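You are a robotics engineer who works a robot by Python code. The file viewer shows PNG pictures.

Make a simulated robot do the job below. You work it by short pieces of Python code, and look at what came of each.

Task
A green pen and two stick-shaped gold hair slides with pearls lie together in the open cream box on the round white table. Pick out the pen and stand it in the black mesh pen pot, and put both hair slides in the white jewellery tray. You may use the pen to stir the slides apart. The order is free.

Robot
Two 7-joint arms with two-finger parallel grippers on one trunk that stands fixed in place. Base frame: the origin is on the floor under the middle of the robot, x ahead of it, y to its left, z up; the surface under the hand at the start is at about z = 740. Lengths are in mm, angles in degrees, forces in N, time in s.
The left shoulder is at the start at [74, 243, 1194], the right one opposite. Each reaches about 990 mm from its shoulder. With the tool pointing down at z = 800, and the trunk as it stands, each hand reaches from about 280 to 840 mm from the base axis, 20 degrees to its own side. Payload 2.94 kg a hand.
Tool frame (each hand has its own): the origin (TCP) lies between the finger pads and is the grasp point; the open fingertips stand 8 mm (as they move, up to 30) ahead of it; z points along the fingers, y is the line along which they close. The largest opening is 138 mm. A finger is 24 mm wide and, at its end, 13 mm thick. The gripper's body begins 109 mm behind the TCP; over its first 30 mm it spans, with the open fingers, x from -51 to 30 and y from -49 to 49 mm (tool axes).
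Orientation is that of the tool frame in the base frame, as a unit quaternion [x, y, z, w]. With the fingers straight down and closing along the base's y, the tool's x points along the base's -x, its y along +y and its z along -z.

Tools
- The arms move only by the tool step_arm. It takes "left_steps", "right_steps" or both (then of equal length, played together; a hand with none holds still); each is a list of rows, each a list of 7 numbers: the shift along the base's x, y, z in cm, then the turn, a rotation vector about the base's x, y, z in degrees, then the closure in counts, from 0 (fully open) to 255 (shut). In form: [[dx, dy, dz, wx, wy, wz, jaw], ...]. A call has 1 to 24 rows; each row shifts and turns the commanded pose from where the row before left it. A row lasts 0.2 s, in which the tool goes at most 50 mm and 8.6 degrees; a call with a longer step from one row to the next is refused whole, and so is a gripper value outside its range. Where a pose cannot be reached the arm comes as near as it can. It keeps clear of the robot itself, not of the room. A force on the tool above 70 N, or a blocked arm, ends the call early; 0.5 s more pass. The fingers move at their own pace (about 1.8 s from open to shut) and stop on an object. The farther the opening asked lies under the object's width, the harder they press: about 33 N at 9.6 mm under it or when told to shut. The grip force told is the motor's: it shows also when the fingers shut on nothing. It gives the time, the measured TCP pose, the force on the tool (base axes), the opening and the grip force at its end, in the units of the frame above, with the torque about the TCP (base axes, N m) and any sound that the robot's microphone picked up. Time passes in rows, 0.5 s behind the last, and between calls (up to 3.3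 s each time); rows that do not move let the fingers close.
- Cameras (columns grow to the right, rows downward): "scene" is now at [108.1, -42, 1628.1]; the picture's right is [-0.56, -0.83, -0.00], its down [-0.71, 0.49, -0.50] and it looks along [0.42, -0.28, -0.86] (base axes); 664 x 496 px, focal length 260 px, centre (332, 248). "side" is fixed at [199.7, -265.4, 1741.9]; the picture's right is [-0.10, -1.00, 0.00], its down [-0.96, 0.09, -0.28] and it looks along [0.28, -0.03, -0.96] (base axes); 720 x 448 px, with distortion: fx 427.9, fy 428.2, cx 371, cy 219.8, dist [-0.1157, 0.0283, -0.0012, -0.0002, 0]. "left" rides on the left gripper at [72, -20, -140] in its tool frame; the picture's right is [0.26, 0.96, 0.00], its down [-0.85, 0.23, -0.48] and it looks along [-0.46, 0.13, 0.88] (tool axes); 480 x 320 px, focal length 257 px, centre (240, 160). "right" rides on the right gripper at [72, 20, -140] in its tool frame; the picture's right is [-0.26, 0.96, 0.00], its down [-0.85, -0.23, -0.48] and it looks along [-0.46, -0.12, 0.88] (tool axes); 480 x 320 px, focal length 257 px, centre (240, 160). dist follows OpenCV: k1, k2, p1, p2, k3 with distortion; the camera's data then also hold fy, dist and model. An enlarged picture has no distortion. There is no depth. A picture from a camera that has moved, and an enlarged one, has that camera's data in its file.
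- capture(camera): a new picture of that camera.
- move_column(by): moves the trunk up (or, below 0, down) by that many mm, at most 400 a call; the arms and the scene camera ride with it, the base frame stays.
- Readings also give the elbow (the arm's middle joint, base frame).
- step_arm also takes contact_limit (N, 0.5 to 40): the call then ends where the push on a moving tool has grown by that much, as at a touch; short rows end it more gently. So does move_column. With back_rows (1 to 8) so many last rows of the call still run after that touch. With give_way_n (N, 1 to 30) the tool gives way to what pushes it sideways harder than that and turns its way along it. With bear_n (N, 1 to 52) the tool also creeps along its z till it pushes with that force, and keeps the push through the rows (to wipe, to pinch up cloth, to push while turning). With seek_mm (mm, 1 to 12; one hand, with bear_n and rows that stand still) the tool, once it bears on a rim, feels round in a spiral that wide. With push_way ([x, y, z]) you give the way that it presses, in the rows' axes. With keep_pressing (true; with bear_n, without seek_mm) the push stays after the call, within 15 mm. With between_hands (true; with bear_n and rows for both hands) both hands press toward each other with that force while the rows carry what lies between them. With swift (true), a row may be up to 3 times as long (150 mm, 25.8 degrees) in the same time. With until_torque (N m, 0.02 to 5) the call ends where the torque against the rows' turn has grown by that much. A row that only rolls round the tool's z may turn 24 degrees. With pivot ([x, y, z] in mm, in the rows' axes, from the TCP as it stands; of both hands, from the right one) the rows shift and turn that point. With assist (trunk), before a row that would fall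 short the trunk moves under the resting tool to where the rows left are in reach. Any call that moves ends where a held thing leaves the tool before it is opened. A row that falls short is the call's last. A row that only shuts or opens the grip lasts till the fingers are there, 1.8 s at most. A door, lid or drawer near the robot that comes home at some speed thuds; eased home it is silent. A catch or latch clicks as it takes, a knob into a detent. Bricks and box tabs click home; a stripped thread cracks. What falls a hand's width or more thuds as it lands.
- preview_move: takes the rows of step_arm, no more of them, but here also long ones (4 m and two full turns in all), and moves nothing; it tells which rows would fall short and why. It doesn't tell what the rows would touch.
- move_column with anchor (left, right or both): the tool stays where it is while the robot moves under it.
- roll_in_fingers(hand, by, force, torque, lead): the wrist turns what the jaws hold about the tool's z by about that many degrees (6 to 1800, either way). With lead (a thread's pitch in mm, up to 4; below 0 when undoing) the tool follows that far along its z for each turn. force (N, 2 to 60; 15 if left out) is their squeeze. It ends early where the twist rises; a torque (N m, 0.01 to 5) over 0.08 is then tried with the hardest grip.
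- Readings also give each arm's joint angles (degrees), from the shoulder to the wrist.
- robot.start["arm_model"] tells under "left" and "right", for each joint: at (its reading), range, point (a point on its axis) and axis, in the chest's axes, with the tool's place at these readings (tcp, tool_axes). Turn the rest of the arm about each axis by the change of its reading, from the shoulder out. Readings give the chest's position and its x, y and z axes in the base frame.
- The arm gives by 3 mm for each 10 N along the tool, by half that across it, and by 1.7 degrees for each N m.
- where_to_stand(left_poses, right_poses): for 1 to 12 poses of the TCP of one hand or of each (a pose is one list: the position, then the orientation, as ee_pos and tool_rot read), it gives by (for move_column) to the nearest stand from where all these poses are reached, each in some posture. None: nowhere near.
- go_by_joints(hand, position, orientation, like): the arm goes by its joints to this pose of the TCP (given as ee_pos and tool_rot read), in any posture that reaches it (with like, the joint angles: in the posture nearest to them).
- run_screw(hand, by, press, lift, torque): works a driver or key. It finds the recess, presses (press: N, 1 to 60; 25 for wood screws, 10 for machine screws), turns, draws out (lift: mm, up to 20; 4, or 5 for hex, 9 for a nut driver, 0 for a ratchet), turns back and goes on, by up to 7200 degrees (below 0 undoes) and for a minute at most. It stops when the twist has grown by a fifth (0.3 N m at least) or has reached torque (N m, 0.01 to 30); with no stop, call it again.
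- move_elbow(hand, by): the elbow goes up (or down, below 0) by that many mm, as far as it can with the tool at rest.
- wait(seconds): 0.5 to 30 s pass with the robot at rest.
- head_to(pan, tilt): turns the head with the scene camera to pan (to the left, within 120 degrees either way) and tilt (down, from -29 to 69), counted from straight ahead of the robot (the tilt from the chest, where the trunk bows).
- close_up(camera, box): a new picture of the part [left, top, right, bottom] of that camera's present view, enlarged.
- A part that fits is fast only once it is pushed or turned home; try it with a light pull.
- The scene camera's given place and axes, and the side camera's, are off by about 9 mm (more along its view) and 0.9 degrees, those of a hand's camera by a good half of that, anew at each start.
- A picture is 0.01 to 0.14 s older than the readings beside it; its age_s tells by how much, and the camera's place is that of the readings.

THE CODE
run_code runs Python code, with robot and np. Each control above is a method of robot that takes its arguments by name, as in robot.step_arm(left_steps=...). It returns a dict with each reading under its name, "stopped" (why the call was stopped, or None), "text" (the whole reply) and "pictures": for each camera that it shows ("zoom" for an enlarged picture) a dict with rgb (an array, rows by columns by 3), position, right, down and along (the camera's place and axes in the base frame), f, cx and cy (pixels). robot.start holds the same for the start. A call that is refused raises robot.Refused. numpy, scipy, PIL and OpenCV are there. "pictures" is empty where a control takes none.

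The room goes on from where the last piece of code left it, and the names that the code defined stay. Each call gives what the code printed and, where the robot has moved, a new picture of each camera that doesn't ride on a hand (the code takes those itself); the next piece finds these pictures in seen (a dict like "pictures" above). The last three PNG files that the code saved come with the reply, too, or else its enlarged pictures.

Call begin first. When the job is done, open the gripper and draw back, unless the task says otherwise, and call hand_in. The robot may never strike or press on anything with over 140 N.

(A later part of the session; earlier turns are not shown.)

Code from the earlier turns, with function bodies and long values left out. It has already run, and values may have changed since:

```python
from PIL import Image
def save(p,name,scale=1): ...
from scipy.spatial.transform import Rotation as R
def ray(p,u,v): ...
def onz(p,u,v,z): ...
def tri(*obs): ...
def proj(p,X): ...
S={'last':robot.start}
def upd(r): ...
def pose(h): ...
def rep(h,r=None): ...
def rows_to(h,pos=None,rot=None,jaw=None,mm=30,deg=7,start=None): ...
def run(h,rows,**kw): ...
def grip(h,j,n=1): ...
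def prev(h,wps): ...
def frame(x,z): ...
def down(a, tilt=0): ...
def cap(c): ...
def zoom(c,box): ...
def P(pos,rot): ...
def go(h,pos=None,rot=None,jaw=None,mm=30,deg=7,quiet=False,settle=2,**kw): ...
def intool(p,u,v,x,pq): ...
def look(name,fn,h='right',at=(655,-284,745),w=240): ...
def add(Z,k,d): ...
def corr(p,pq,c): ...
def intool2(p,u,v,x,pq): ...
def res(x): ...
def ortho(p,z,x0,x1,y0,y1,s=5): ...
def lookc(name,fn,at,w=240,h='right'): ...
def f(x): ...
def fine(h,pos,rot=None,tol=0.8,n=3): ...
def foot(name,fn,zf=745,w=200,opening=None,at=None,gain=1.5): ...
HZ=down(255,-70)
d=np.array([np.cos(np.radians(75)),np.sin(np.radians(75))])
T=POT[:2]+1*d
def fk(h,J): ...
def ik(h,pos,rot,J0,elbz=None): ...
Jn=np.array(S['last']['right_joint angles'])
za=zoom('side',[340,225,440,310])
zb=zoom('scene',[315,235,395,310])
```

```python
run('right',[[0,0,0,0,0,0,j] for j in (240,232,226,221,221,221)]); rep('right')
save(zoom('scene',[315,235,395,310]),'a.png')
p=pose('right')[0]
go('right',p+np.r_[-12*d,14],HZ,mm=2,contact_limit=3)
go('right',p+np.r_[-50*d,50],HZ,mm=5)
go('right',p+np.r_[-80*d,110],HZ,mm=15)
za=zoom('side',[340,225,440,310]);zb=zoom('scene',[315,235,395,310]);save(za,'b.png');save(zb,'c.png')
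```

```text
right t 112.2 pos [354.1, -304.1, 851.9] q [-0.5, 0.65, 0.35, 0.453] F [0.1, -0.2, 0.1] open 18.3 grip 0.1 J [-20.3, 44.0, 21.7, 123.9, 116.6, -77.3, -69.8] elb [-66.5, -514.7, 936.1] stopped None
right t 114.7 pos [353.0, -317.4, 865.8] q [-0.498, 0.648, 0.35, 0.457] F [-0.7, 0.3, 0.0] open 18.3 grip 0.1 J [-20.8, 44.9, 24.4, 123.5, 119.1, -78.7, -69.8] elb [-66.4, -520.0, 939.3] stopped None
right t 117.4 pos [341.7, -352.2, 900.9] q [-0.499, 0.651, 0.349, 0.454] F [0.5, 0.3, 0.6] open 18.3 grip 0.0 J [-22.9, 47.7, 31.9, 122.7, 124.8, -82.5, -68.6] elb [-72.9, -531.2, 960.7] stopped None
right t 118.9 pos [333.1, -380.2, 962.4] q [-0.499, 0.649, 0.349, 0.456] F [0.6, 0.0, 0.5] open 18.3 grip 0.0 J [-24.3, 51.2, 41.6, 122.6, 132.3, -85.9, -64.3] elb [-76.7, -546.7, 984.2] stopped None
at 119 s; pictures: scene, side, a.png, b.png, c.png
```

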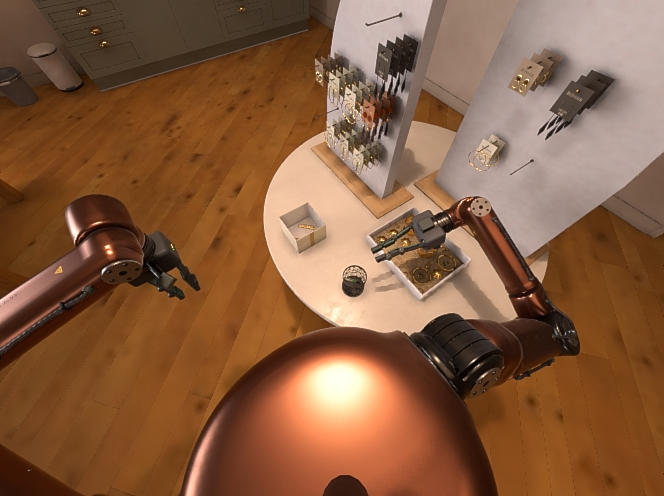

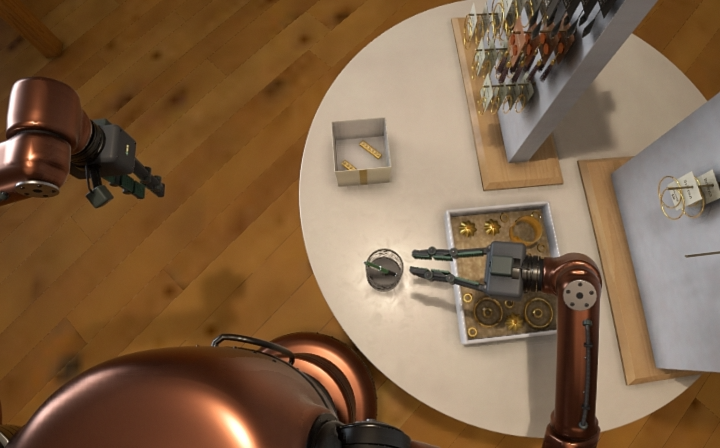

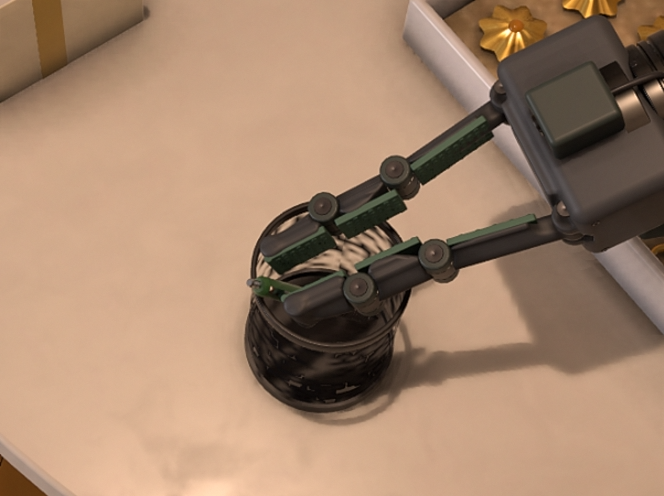

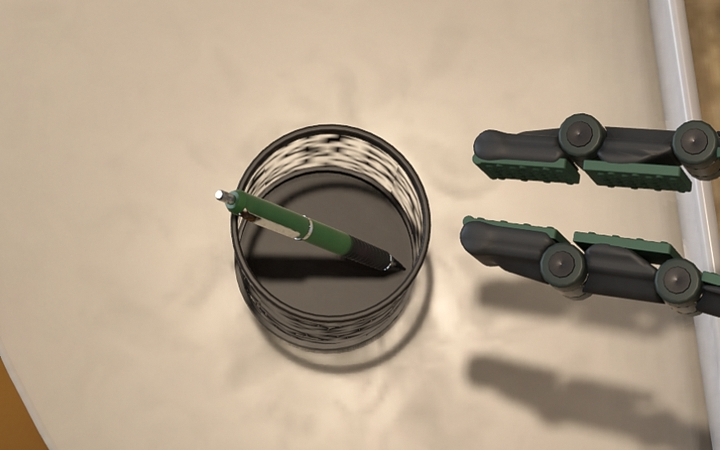

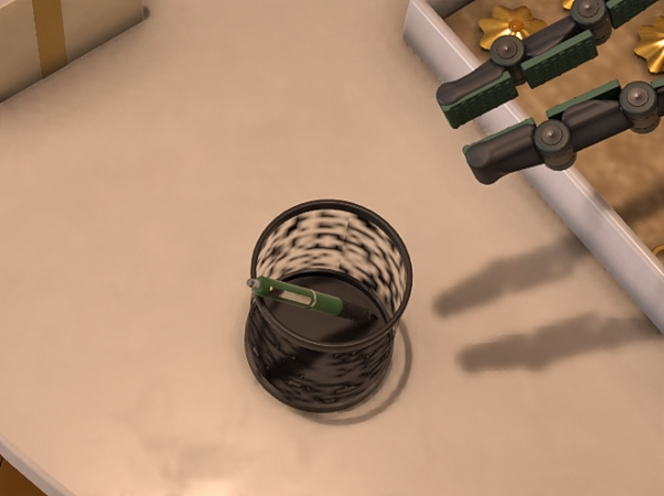

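```python
S1=np.array([674.7,-304.4]); S2=np.array([625.1,-254.1]); n=np.array([-1,1])/np.sqrt(2)
def lean(q,toward,deg):
    # lean the gripper's body toward a horizontal direction
    ax=np.cross([0,0,1],[*toward,0]); return R.from_rotvec(ax*np.radians(deg))*q
Q1=lean(down(225),n,3)
def tcp_for(tip,q): return np.array(tip,float)-q.apply([0,0,28.5])
prev('right',[([480,-360,990],down(240,-30)),([650,-300,930],down(225)),(tcp_for([*S1,745],Q1),Q1)])
go('right',[480,-360,990],down(240,-30),jaw=209,mm=20,deg=5)
go('right',[660,-300,930],down(225),mm=20,deg=5)
H=tcp_for([*(S1+n*1),852],Q1)
go('right',H,Q1,mm=8); fine('right',H,Q1)
V,Z=foot('17','a.png',747)
```

```text
every row is in reach
right t 121.6 pos [479.6, -360.7, 989.5] q [-0.482, 0.837, 0.126, 0.225] F [-0.3, -0.3, 0.5] open 24.3 grip 0.1 J [2.2, 93.3, 10.2, 129.2, 107.4, -65.3, -21.6] elb [89.8, -622.8, 1197.5] stopped None
right t 124.1 pos [658.3, -302.4, 931.1] q [-0.383, 0.924, 0.002, -0.002] F [-0.5, 0.5, 0.2] open 24.3 grip 0.1 J [65.1, 55.5, -44.9, 93.8, 79.7, -103.0, 1.7] elb [356.4, -482.0, 1114.2] stopped None
right t 126.0 pos [674.0, -300.6, 880.7] q [-0.384, 0.923, -0.022, 0.011] F [-0.4, 0.5, 0.6] open 24.3 grip 0.1 J [62.6, 53.0, -48.1, 92.2, 73.0, -98.0, 1.0] elb [354.7, -474.6, 1093.4] stopped None
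right t 127.0 pos [672.9, -302.2, 880.7] q [-0.384, 0.923, -0.025, 0.009] F [-0.5, -0.4, 0.2] open 24.3 grip 0.1 J [62.7, 53.0, -48.3, 92.0, 72.9, -98.3, 0.9] elb [355.6, -473.6, 1093.1] stopped None
at 127 s; pictures: scene, side, a.png
```

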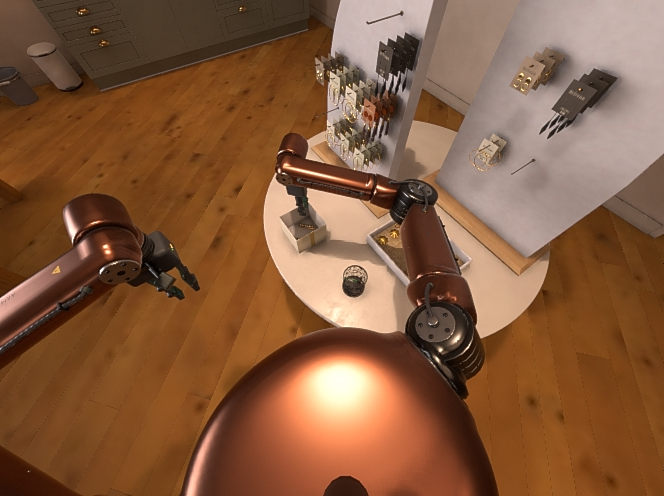

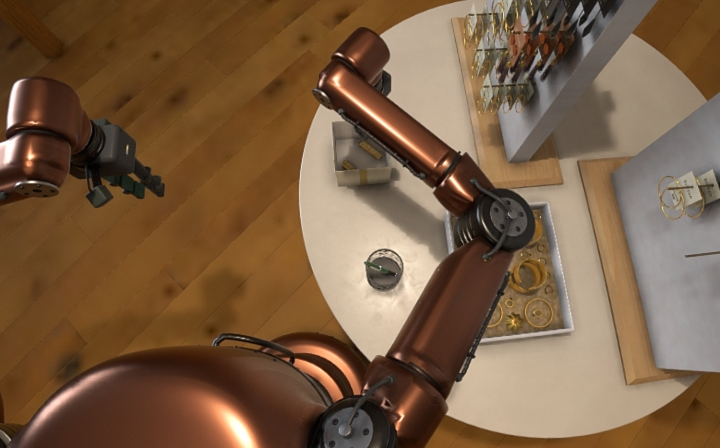

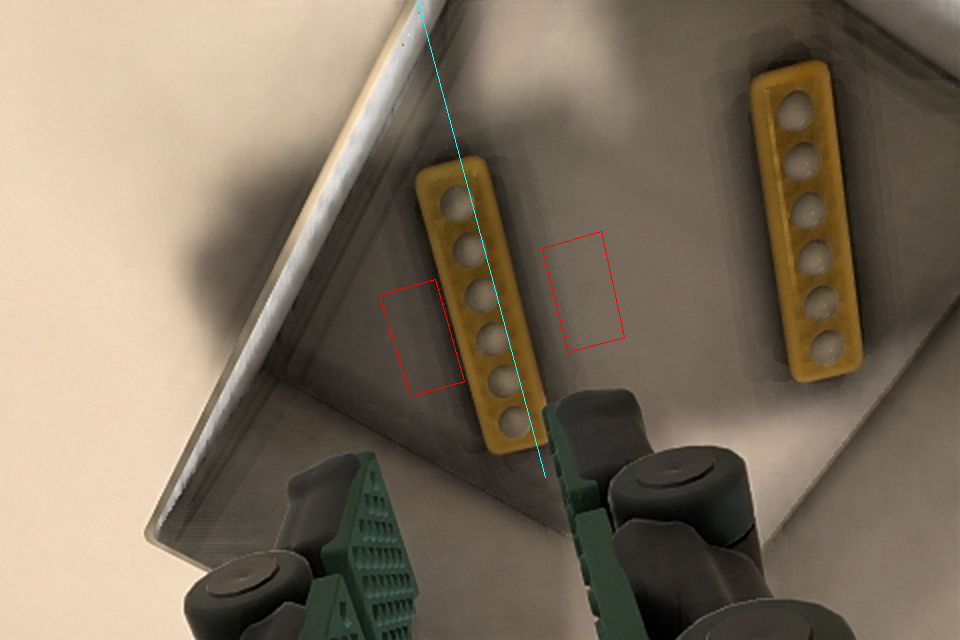

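```python
H=tcp_for([*(S1+n*0.3),768],Q1)
go('right',H,Q1,mm=4,contact_limit=3)
if not S['last']['stopped']: fine('right',H,Q1)
V,Z=foot('18','a.png',748,w=200,gain=1.7)
save(zoom('scene',[255,170,345,260]),'b.png')
```

```text
right t 131.9 pos [671.9, -301.2, 797.6] q [-0.379, 0.925, -0.023, 0.012] F [0.0, -0.8, -0.1] open 24.3 grip 0.0 J [57.1, 49.7, -51.6, 88.2, 67.2, -90.4, -0.4] elb [347.3, -466.4, 1060.6] stopped None
right t 134.5 pos [673.8, -302.6, 795.5] q [-0.38, 0.925, -0.021, 0.011] F [0.7, -0.1, 0.0] open 24.3 grip 0.1 J [57.2, 49.4, -51.7, 87.4, 67.1, -90.1, -1.0] elb [348.4, -466.5, 1056.7] stopped None
at 134 s; pictures: scene, side, a.png, b.png
```

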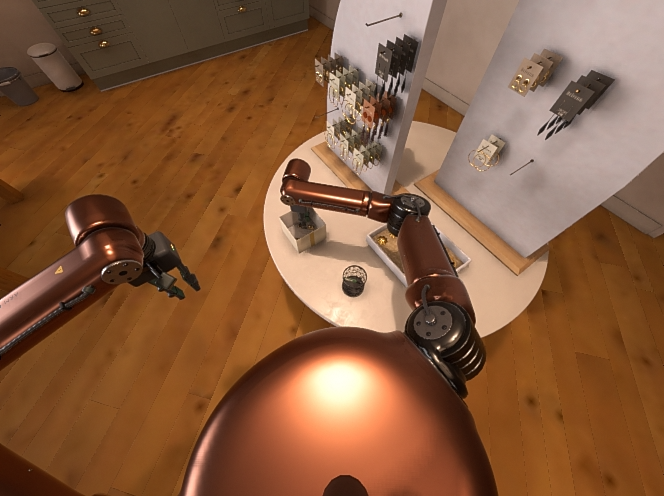

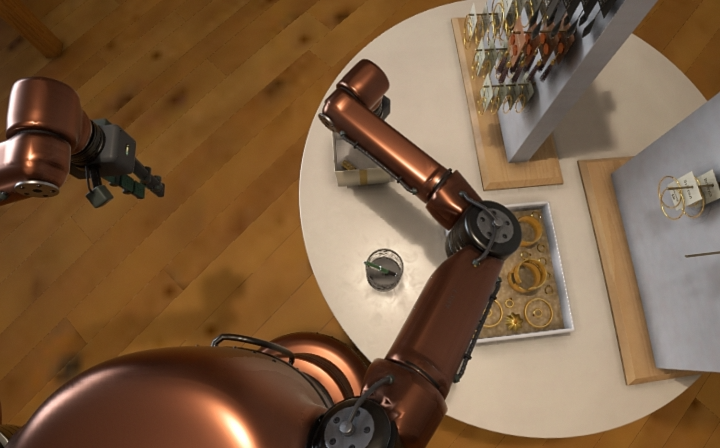

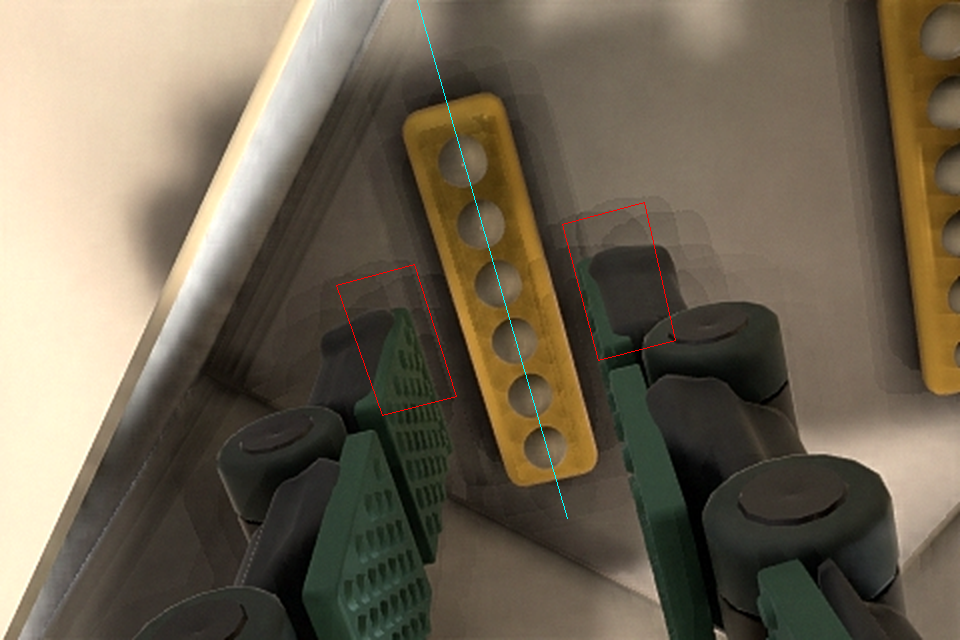

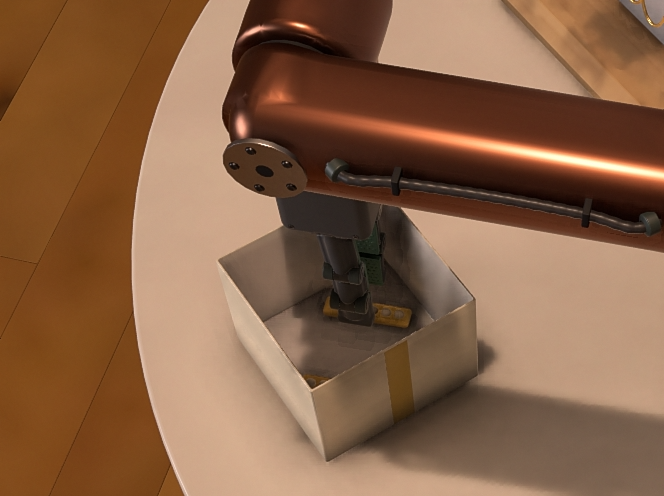

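```python
Q1=lean(down(225),n,1.5)
H=tcp_for([*(S1+n*0.5),752],Q1)
go('right',H,Q1,mm=1.5,contact_limit=2.5)
if not S['last']['stopped']:
    r=run('right',[[0,0,-0.08,0,0,0,209]]*16,contact_limit=2.5); rep('right')
V,Z=foot('19','a.png',748,w=200,gain=1.7)
```

```text
right t 137.4 pos [675.4, -305.4, 780.2] q [-0.385, 0.923, -0.014, 0.007] F [0.6, -0.3, -0.3] open 24.3 grip 0.1 J [56.8, 48.3, -52.1, 84.6, 67.4, -89.0, -3.2] elb [348.6, -461.4, 1052.5] stopped None
right t 139.9 pos [676.1, -303.6, 773.2] q [-0.384, 0.923, -0.013, 0.006] F [-0.8, 0.1, 2.1] open 24.3 grip 0.0 J [56.4, 47.9, -52.3, 84.3, 67.0, -88.5, -3.3] elb [349.1, -459.0, 1048.4] stopped stopped in row 10 (right hand): the force on the tool changed by as much as was asked; the commanded pose now lies on the row's line, as far along as the tool got
at 140 s; pictures: scene, side, a.png
```

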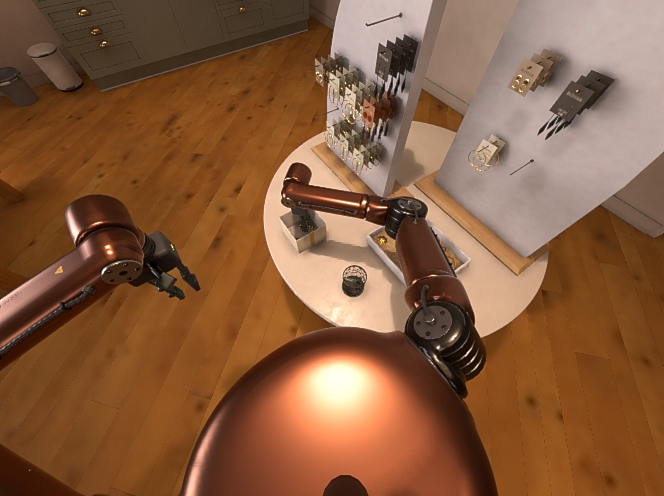

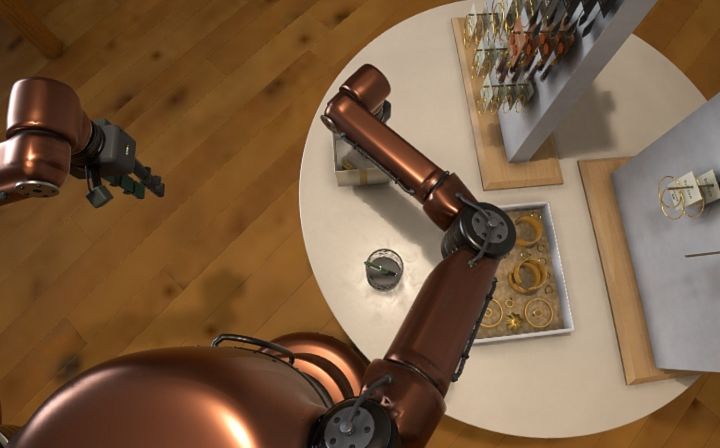

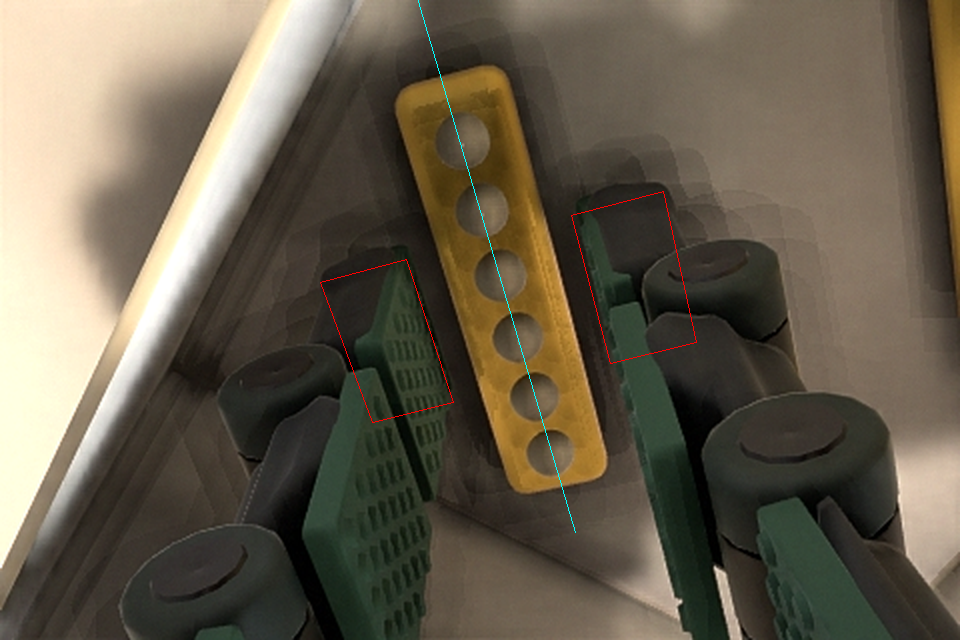

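```python
run('right',[[0,0,0.07,0,0,0,209],[0,0,0,0,0,0,209]])
grip('right',239,3)
run('right',[[-0.03,0.03,0.2,0,0,0,239]]*10+[[0,0,0,0,0,0,239]]*2); rep('right')
V,Z=foot('20','a.png',768,w=200,gain=1.7)
save(zoom('scene',[255,170,345,260]),'b.png')
```

```text
right t 141.9 pos [674.4, -303.8, 774.7] q [-0.384, 0.923, -0.014, 0.007] F [-0.4, 0.8, 1.0] open 16.1 grip 20.5 J [56.4, 48.1, -52.2, 84.5, 67.0, -88.6, -3.2] elb [346.8, -458.4, 1049.1] stopped None
right t 144.4 pos [672.5, -300.8, 793.9] q [-0.384, 0.923, -0.014, 0.007] F [0.2, 0.3, 0.4] open 16.1 grip 21.1 J [57.1, 49.1, -51.3, 86.8, 68.0, -90.6, -2.0] elb [352.3, -461.3, 1055.9] stopped None
at 144 s; pictures: scene, side, a.png, b.png
```

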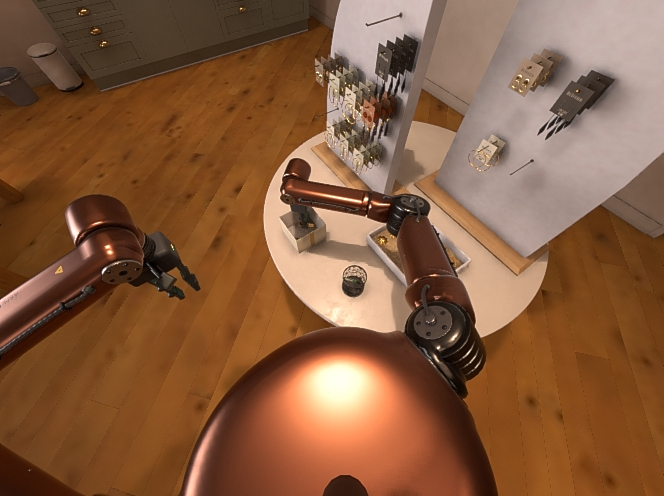

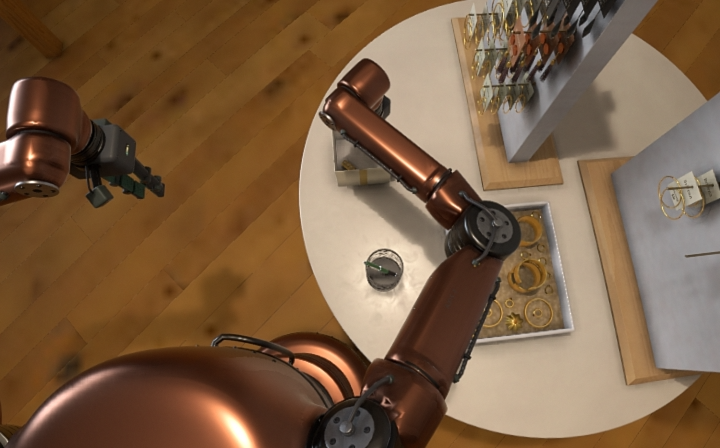

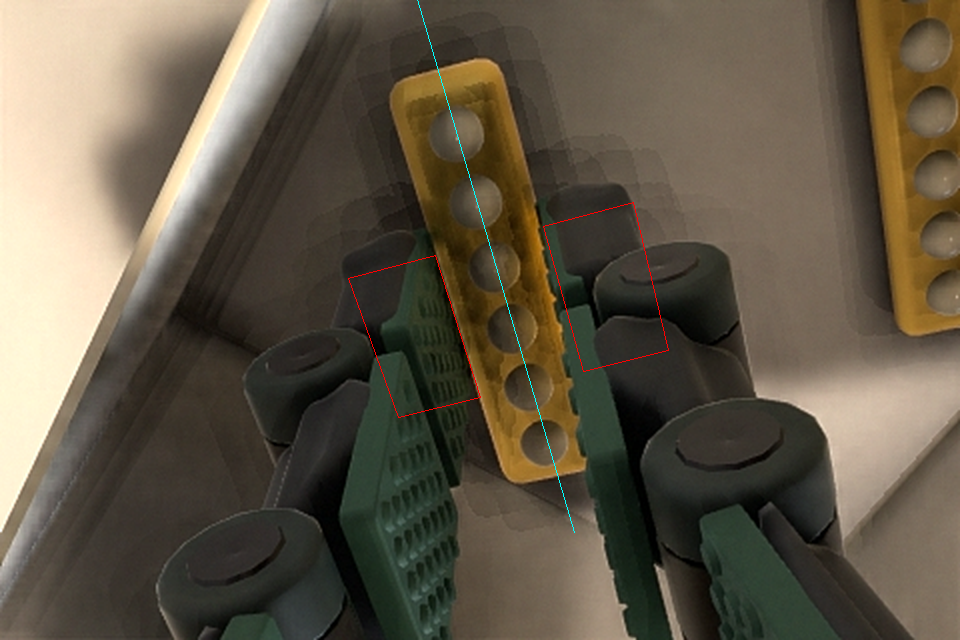

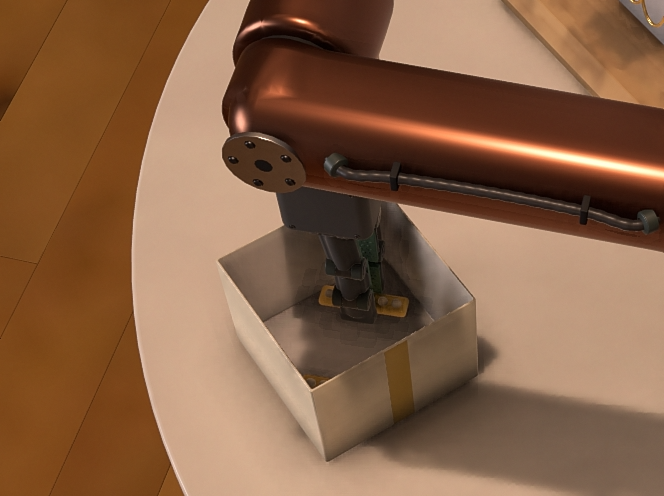

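```python
go('right',[662,-292,900],down(225),mm=8)
prev('right',[([520,-400,920],down(245)),([385,-528,880],down(270)),([385,-528,770],down(270)),([335,-528,770],down(270))])
go('right',[520,-400,920],down(245),mm=15,deg=4)
go('right',[382,-528,890],down(270),mm=15,deg=4)
go('right',[382,-528,840],down(270),mm=8)
fine('right',np.array([382,-528,840.]),down(270))
V,Z=foot('21','a.png',748,w=420,gain=1.3,opening=28)
```

```text
right t 147.7 pos [661.4, -292.9, 901.8] q [-0.384, 0.923, -0.001, -0.001] F [0.0, 0.1, -0.4] open 16.1 grip 21.0 J [62.8, 53.0, -45.7, 92.8, 76.2, -101.1, 1.5] elb [354.9, -474.6, 1100.4] stopped None
every row is in reach
right t 151.1 pos [518.9, -399.9, 917.5] q [-0.535, 0.845, 0.0, -0.001] F [0.5, -0.1, -0.2] open 16.1 grip 21.4 J [44.5, 79.5, -35.1, 119.4, 87.2, -94.5, -16.8] elb [217.3, -588.5, 1152.0] stopped None
right t 154.2 pos [382.8, -526.7, 892.1] q [0.708, -0.706, -0.004, -0.002] F [0.3, 0.4, -0.1] open 16.1 grip 20.8 J [16.6, 117.3, -34.9, 128.7, 100.1, -56.4, -60.9] elb [81.2, -588.8, 1336.9] stopped None
right t 156.4 pos [380.8, -529.8, 839.6] q [-0.706, 0.708, -0.004, -0.002] F [0.5, -0.1, 0.0] open 16.1 grip 20.6 J [13.1, 110.7, -36.9, 128.0, 89.4, -55.3, -55.8] elb [91.4, -606.9, 1295.0] stopped None
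right t 158.6 pos [382.8, -528.4, 839.4] q [-0.706, 0.708, -0.003, -0.003] F [0.1, -0.1, 0.2] open 16.1 grip 20.8 J [13.2, 110.1, -36.8, 128.0, 89.0, -55.8, -55.4] elb [90.3, -606.1, 1291.7] stopped None
at 159 s; pictures: scene, side, a.png
```

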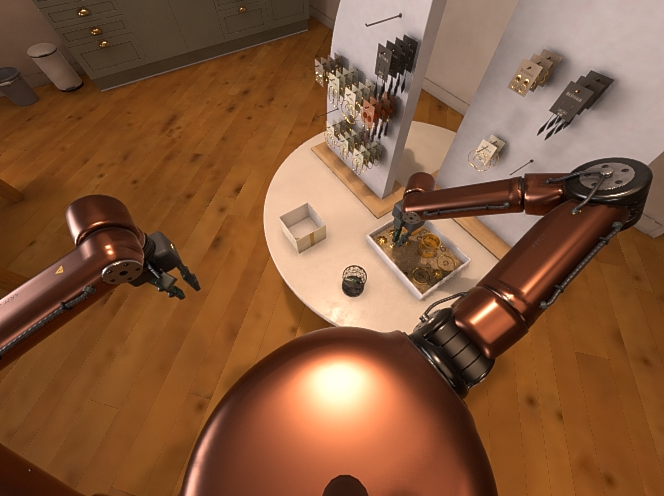

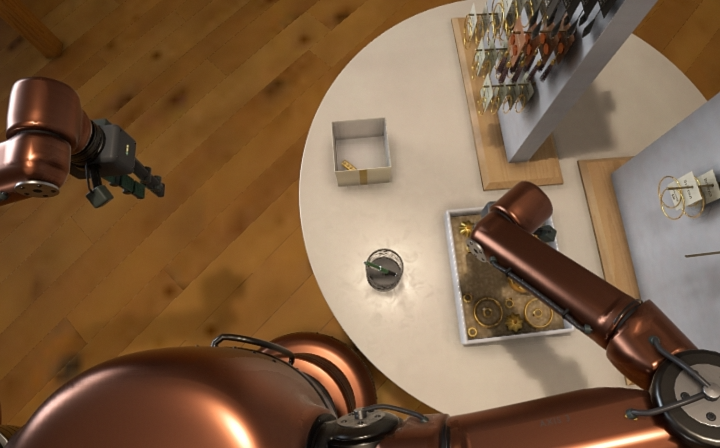

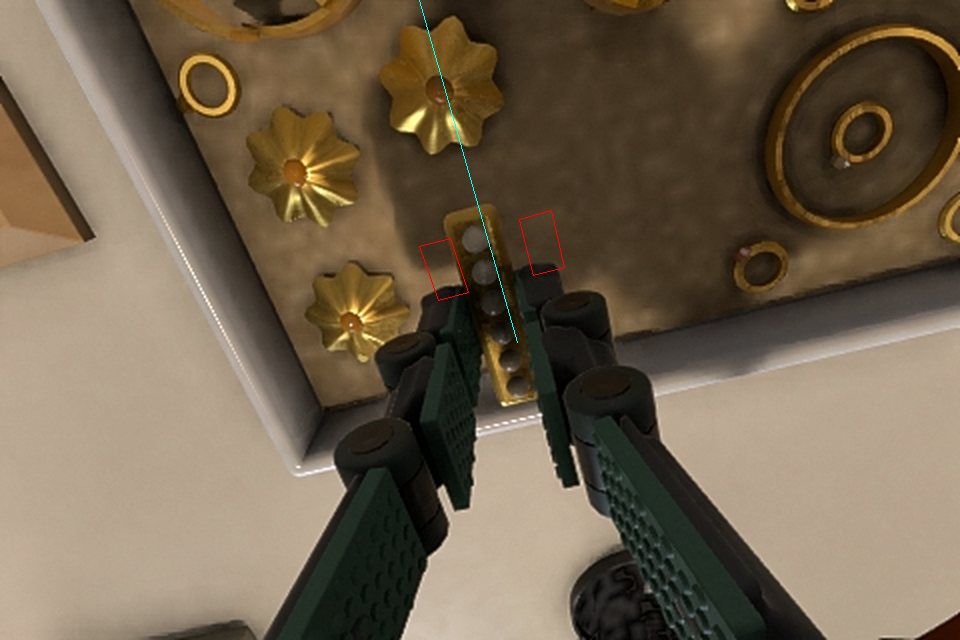

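```python
go('right',[379,-525,792],down(270),mm=3,contact_limit=2.5)
if not S['last']['stopped']:
    r=run('right',[[0,0,-0.1,0,0,0,239]]*24,contact_limit=2.5); rep('right')
V,Z=foot('22','a.png',748,w=360,gain=1.4,opening=28)
```

```text
right t 162.4 pos [378.1, -523.4, 790.2] q [0.709, -0.706, 0.001, -0.001] F [0.1, 0.4, 0.0] open 16.1 grip 20.6 J [10.9, 103.7, -39.1, 126.3, 80.8, -54.9, -53.3] elb [93.3, -615.5, 1249.0] stopped None
right t 165.6 pos [377.7, -524.6, 779.0] q [0.709, -0.706, 0.001, -0.002] F [0.7, 0.8, 1.0] open 16.1 grip 20.8 J [10.6, 102.2, -39.6, 125.7, 79.3, -54.9, -53.0] elb [96.0, -615.5, 1240.3] stopped stopped in row 13 (right hand): the force on the tool changed by as much as was asked; the commanded pose now lies on the row's line, as far along as the tool got
at 166 s; pictures: scene, side, a.png
```

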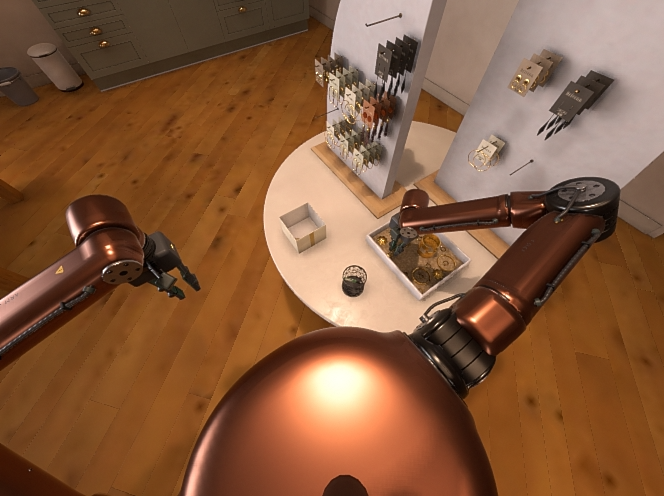

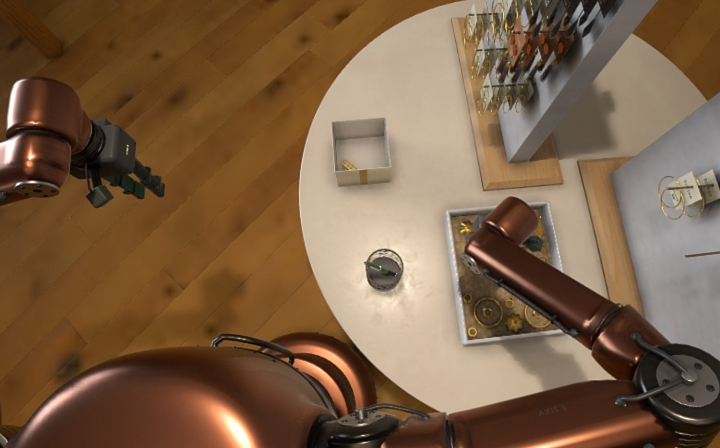

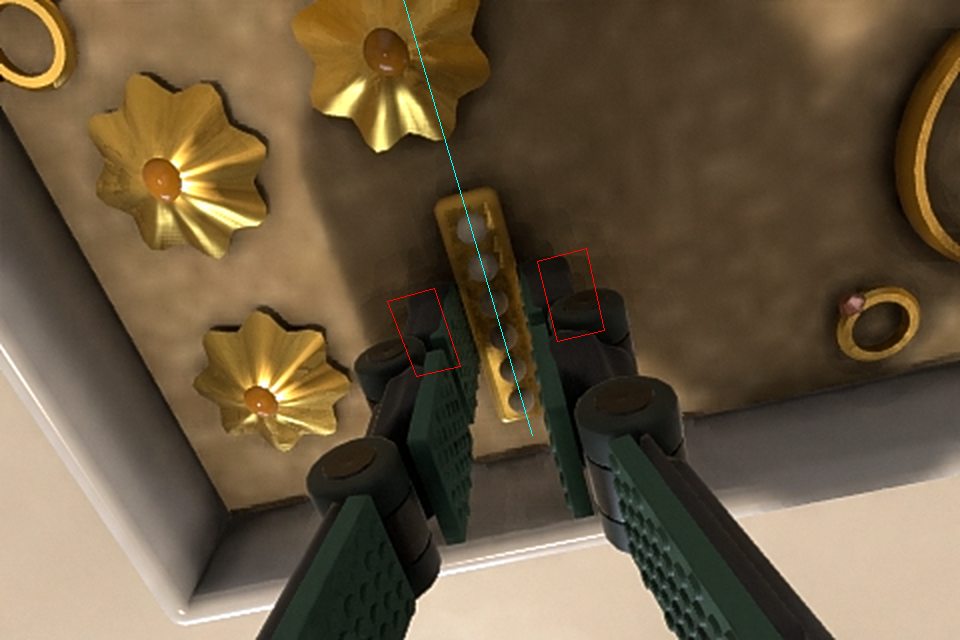

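```python
run('right',[[0,0,0,0,0,0,j] for j in (230,222,215,209,209)]); rep('right')
p=pose('right')[0]
go('right',p+[0,0,20],down(270),mm=3,quiet=True)
go('right',p+[0,0,100],down(270),mm=12)
V,Z=lookc('23','a.png',(378,-525,750),360)
prev('right',[([520,-400,920],down(245)),([635,-265,920],down(225))])
go('right',[520,-400,920],down(245),mm=20,deg=5)
go('right',[635,-265,920],down(225),mm=20,deg=5)
Q2=lean(down(225),-n,4)
H=tcp_for([*(S2-n*1.5),852],Q2)
go('right',H,Q2,mm=6); fine('right',H,Q2)
V,Z=foot('24','b.png',748)
```

```text
right t 167.2 pos [377.8, -523.7, 778.7] q [0.709, -0.705, 0.001, -0.003] F [0.7, 0.1, 0.7] open 25.3 grip 0.0 J [10.7, 102.1, -39.6, 125.7, 79.3, -55.1, -53.0] elb [94.5, -614.4, 1237.2] stopped None
right t 171.0 pos [377.3, -524.6, 878.8] q [-0.707, 0.707, 0.0, -0.002] F [0.5, 0.1, 0.4] open 25.3 grip 0.1 J [14.9, 116.4, -35.4, 129.9, 96.8, -55.1, -58.3] elb [84.2, -588.6, 1330.0] stopped None
every row is in reach
right t 173.7 pos [518.6, -398.4, 919.7] q [-0.537, 0.844, -0.001, 0.0] F [0.1, 0.4, 0.6] open 25.3 grip 0.0 J [43.6, 78.6, -33.6, 119.6, 86.4, -95.4, -16.8] elb [214.9, -588.9, 1147.8] stopped None
right t 176.1 pos [637.5, -265.9, 920.7] q [-0.383, 0.924, -0.002, 0.001] F [-0.4, -0.2, -0.2] open 25.3 grip 0.1 J [64.3, 55.0, -47.3, 100.0, 79.4, -101.5, 8.2] elb [356.1, -479.0, 1114.4] stopped None
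right t 178.2 pos [625.0, -257.3, 879.0] q [-0.383, 0.923, 0.033, -0.012] F [-0.7, 0.2, 0.1] open 25.3 grip 0.1 J [60.7, 53.5, -47.5, 98.9, 80.0, -98.6, 7.4] elb [348.5, -481.5, 1093.2] stopped None
right t 180.8 pos [626.4, -256.5, 879.3] q [-0.382, 0.923, 0.032, -0.012] F [0.1, -0.7, 0.4] open 25.3 grip 0.0 J [61.0, 53.4, -47.4, 98.4, 80.1, -98.8, 7.2] elb [349.8, -477.2, 1092.0] stopped None
at 181 s; pictures: scene, side, a.png, b.png
```

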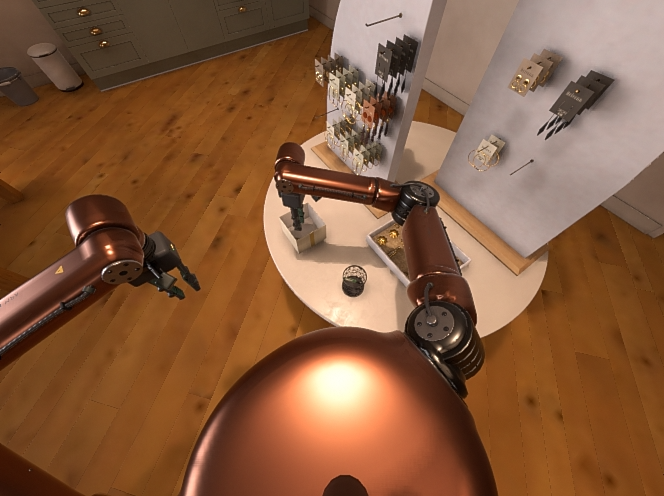

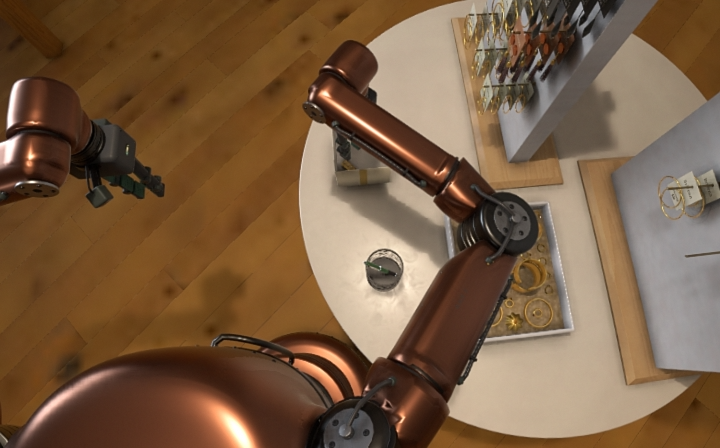

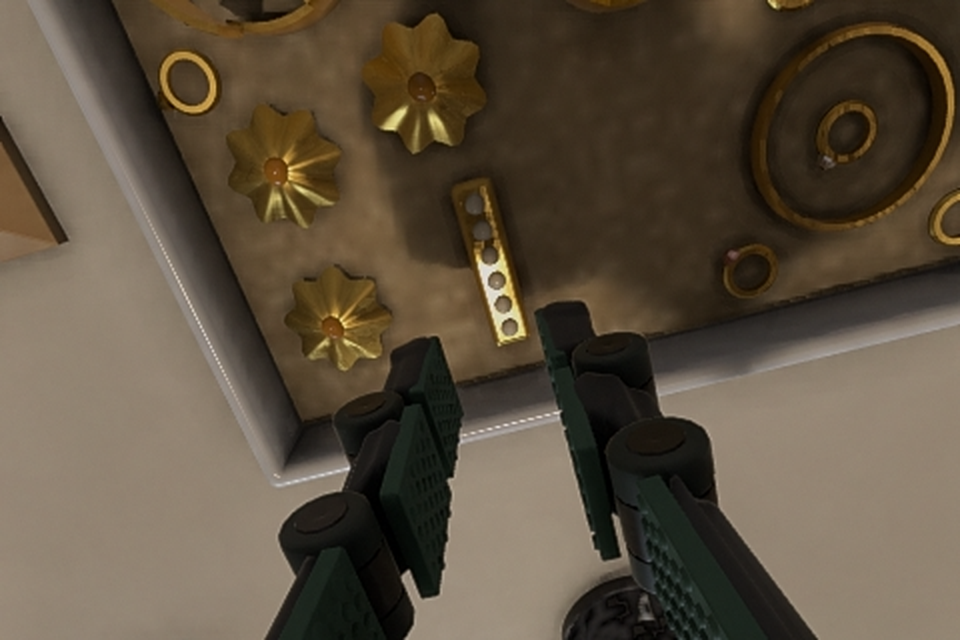

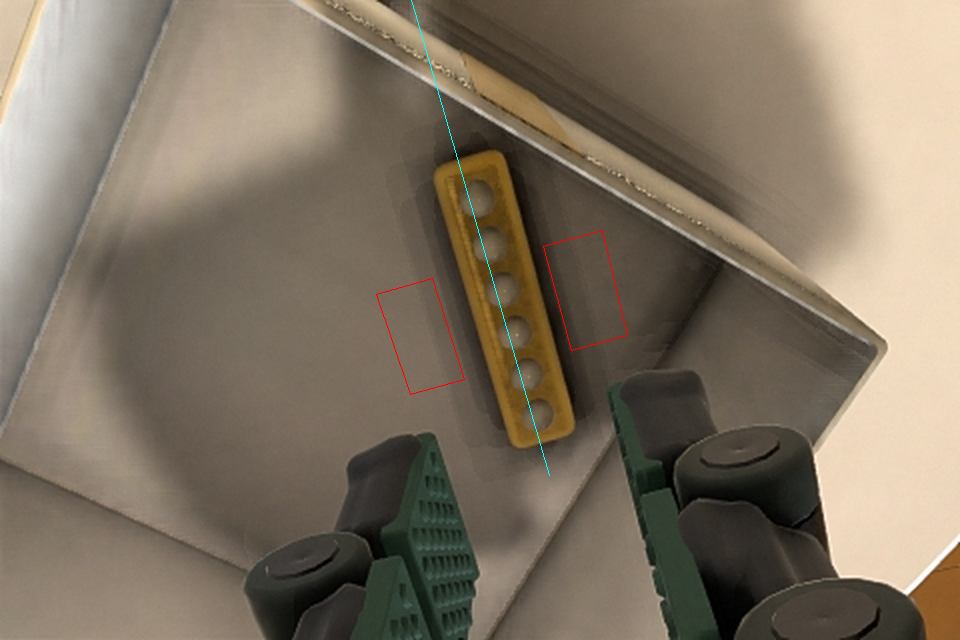

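```python
H=tcp_for([*(S2-n*1.5),768],Q2)
go('right',H,Q2,mm=4,contact_limit=3)
if not S['last']['stopped']: fine('right',H,Q2)
V,Z=foot('25','a.png',748,w=200,gain=1.7)
save(zoom('scene',[255,170,345,260]),'b.png')
```

```text
right t 185.7 pos [629.0, -256.4, 799.6] q [-0.383, 0.923, 0.035, -0.019] F [-0.2, -0.2, -0.4] open 25.3 grip 0.0 J [56.8, 49.8, -51.9, 93.2, 74.7, -92.2, 4.1] elb [347.3, -467.1, 1056.6] stopped None
right t 186.5 pos [627.7, -256.7, 796.0] q [-0.383, 0.923, 0.033, -0.013] F [-0.3, 0.8, -0.9] open 25.3 grip 0.0 J [56.2, 50.2, -51.9, 94.1, 74.0, -91.4, 4.4] elb [342.2, -471.9, 1055.9] stopped None
at 187 s; pictures: scene, side, a.png, b.png
```

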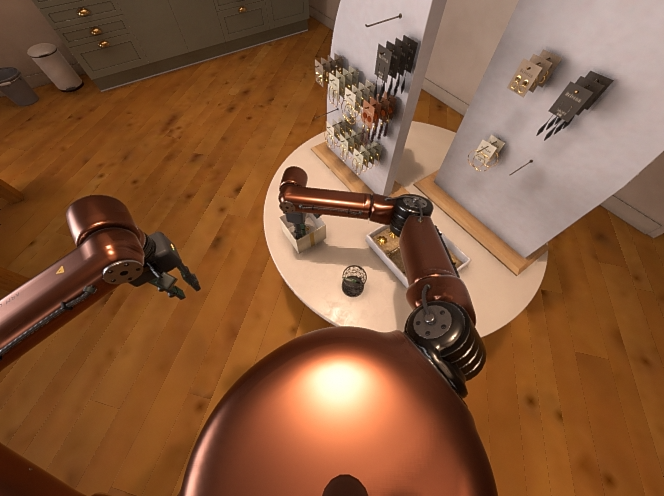

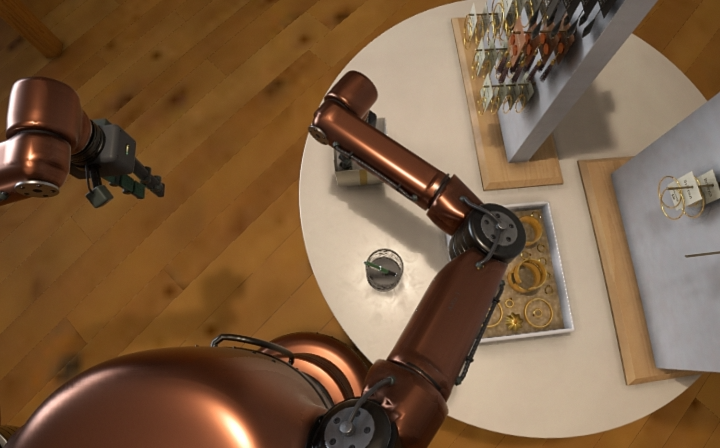

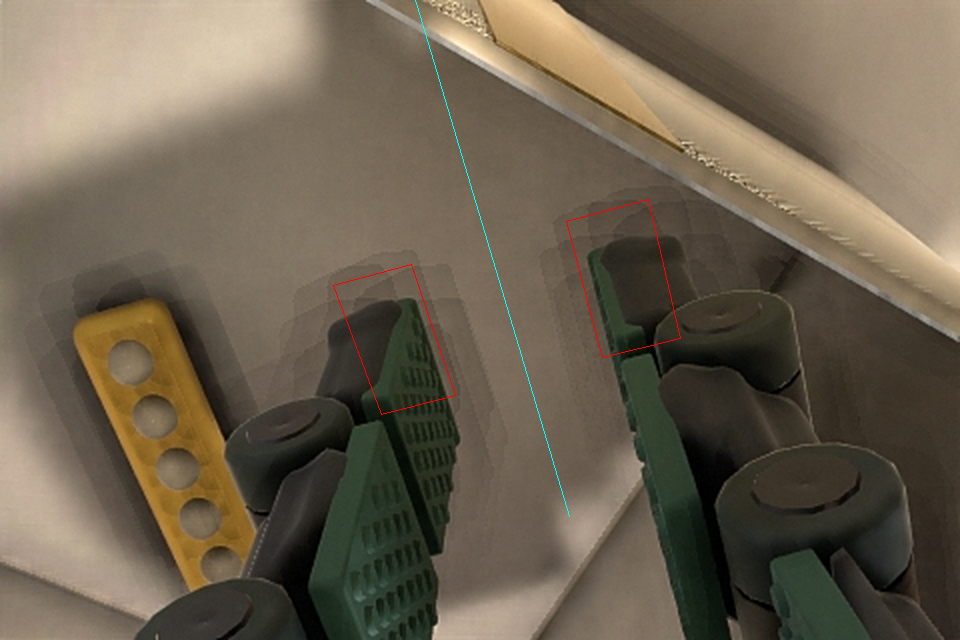

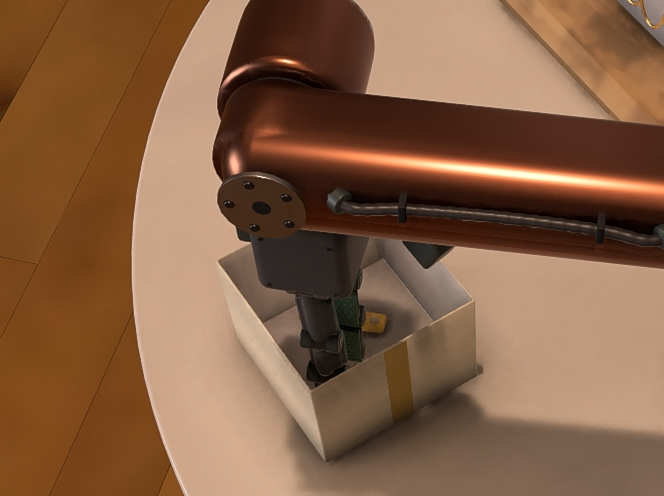

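```python
print(S['last']['text'][-400:])
p=pose('right')[0]
go('right',[p[0]+3,p[1]-3,885],down(225),mm=6)
go('right',[672,-285,890],down(225),mm=10)
V26,Z26=lookc('26','a.png',(655,-284,748),270)
upd(robot.wait(seconds=2))
V27,Z27=lookc('27','b.png',(655,-284,748),270)
ims=[ortho(Z,748,575,725,-355,-205,4) for Z in (Z26,Z27)]
Image.fromarray(np.clip(np.hstack(ims)*1.6,0,255).astype(np.uint8)).save('b.png')
save(zoom('side',[315,105,415,195]),'c.png')
```

```text
ht_opening: 25.3
right_grip_force: 0.0
right_joint angles: [56.2, 50.2, -51.9, 94.1, 74.0, -91.4, 4.4]
right_elbow: [342.2, -471.9, 1055.9]
right joints allow a turn about the tool's z of: [180.0, -180.0]
trunk travel left (down, up): [-349.0, 385.0]
chest position: [30.3, 0.5, 1179.7]
chest axes: [[0.9964, 0.0, -0.0851], [0.0, 1.0, 0.0001], [0.0851, -0.0001, 0.9964]]
head pan, tilt: [-34.3, 59.7]
right t 190.0 pos [630.9, -259.9, 886.5] q [-0.381, 0.925, 0.0, 0.001] F [0.0, 0.1, 0.7] open 25.3 grip 0.0 J [61.3, 53.9, -48.7, 100.8, 76.7, -98.7, 9.1] elb [348.3, -481.8, 1099.2] stopped None
right t 191.5 pos [671.9, -287.2, 888.3] q [-0.381, 0.925, 0.001, 0.0] F [0.5, -0.4, -0.1] open 25.3 grip 0.1 J [64.3, 51.9, -49.2, 89.8, 76.3, -98.0, 1.1] elb [362.1, -465.4, 1106.4] stopped None
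at 194 s; pictures: scene, side, a.png, b.png, c.png
```

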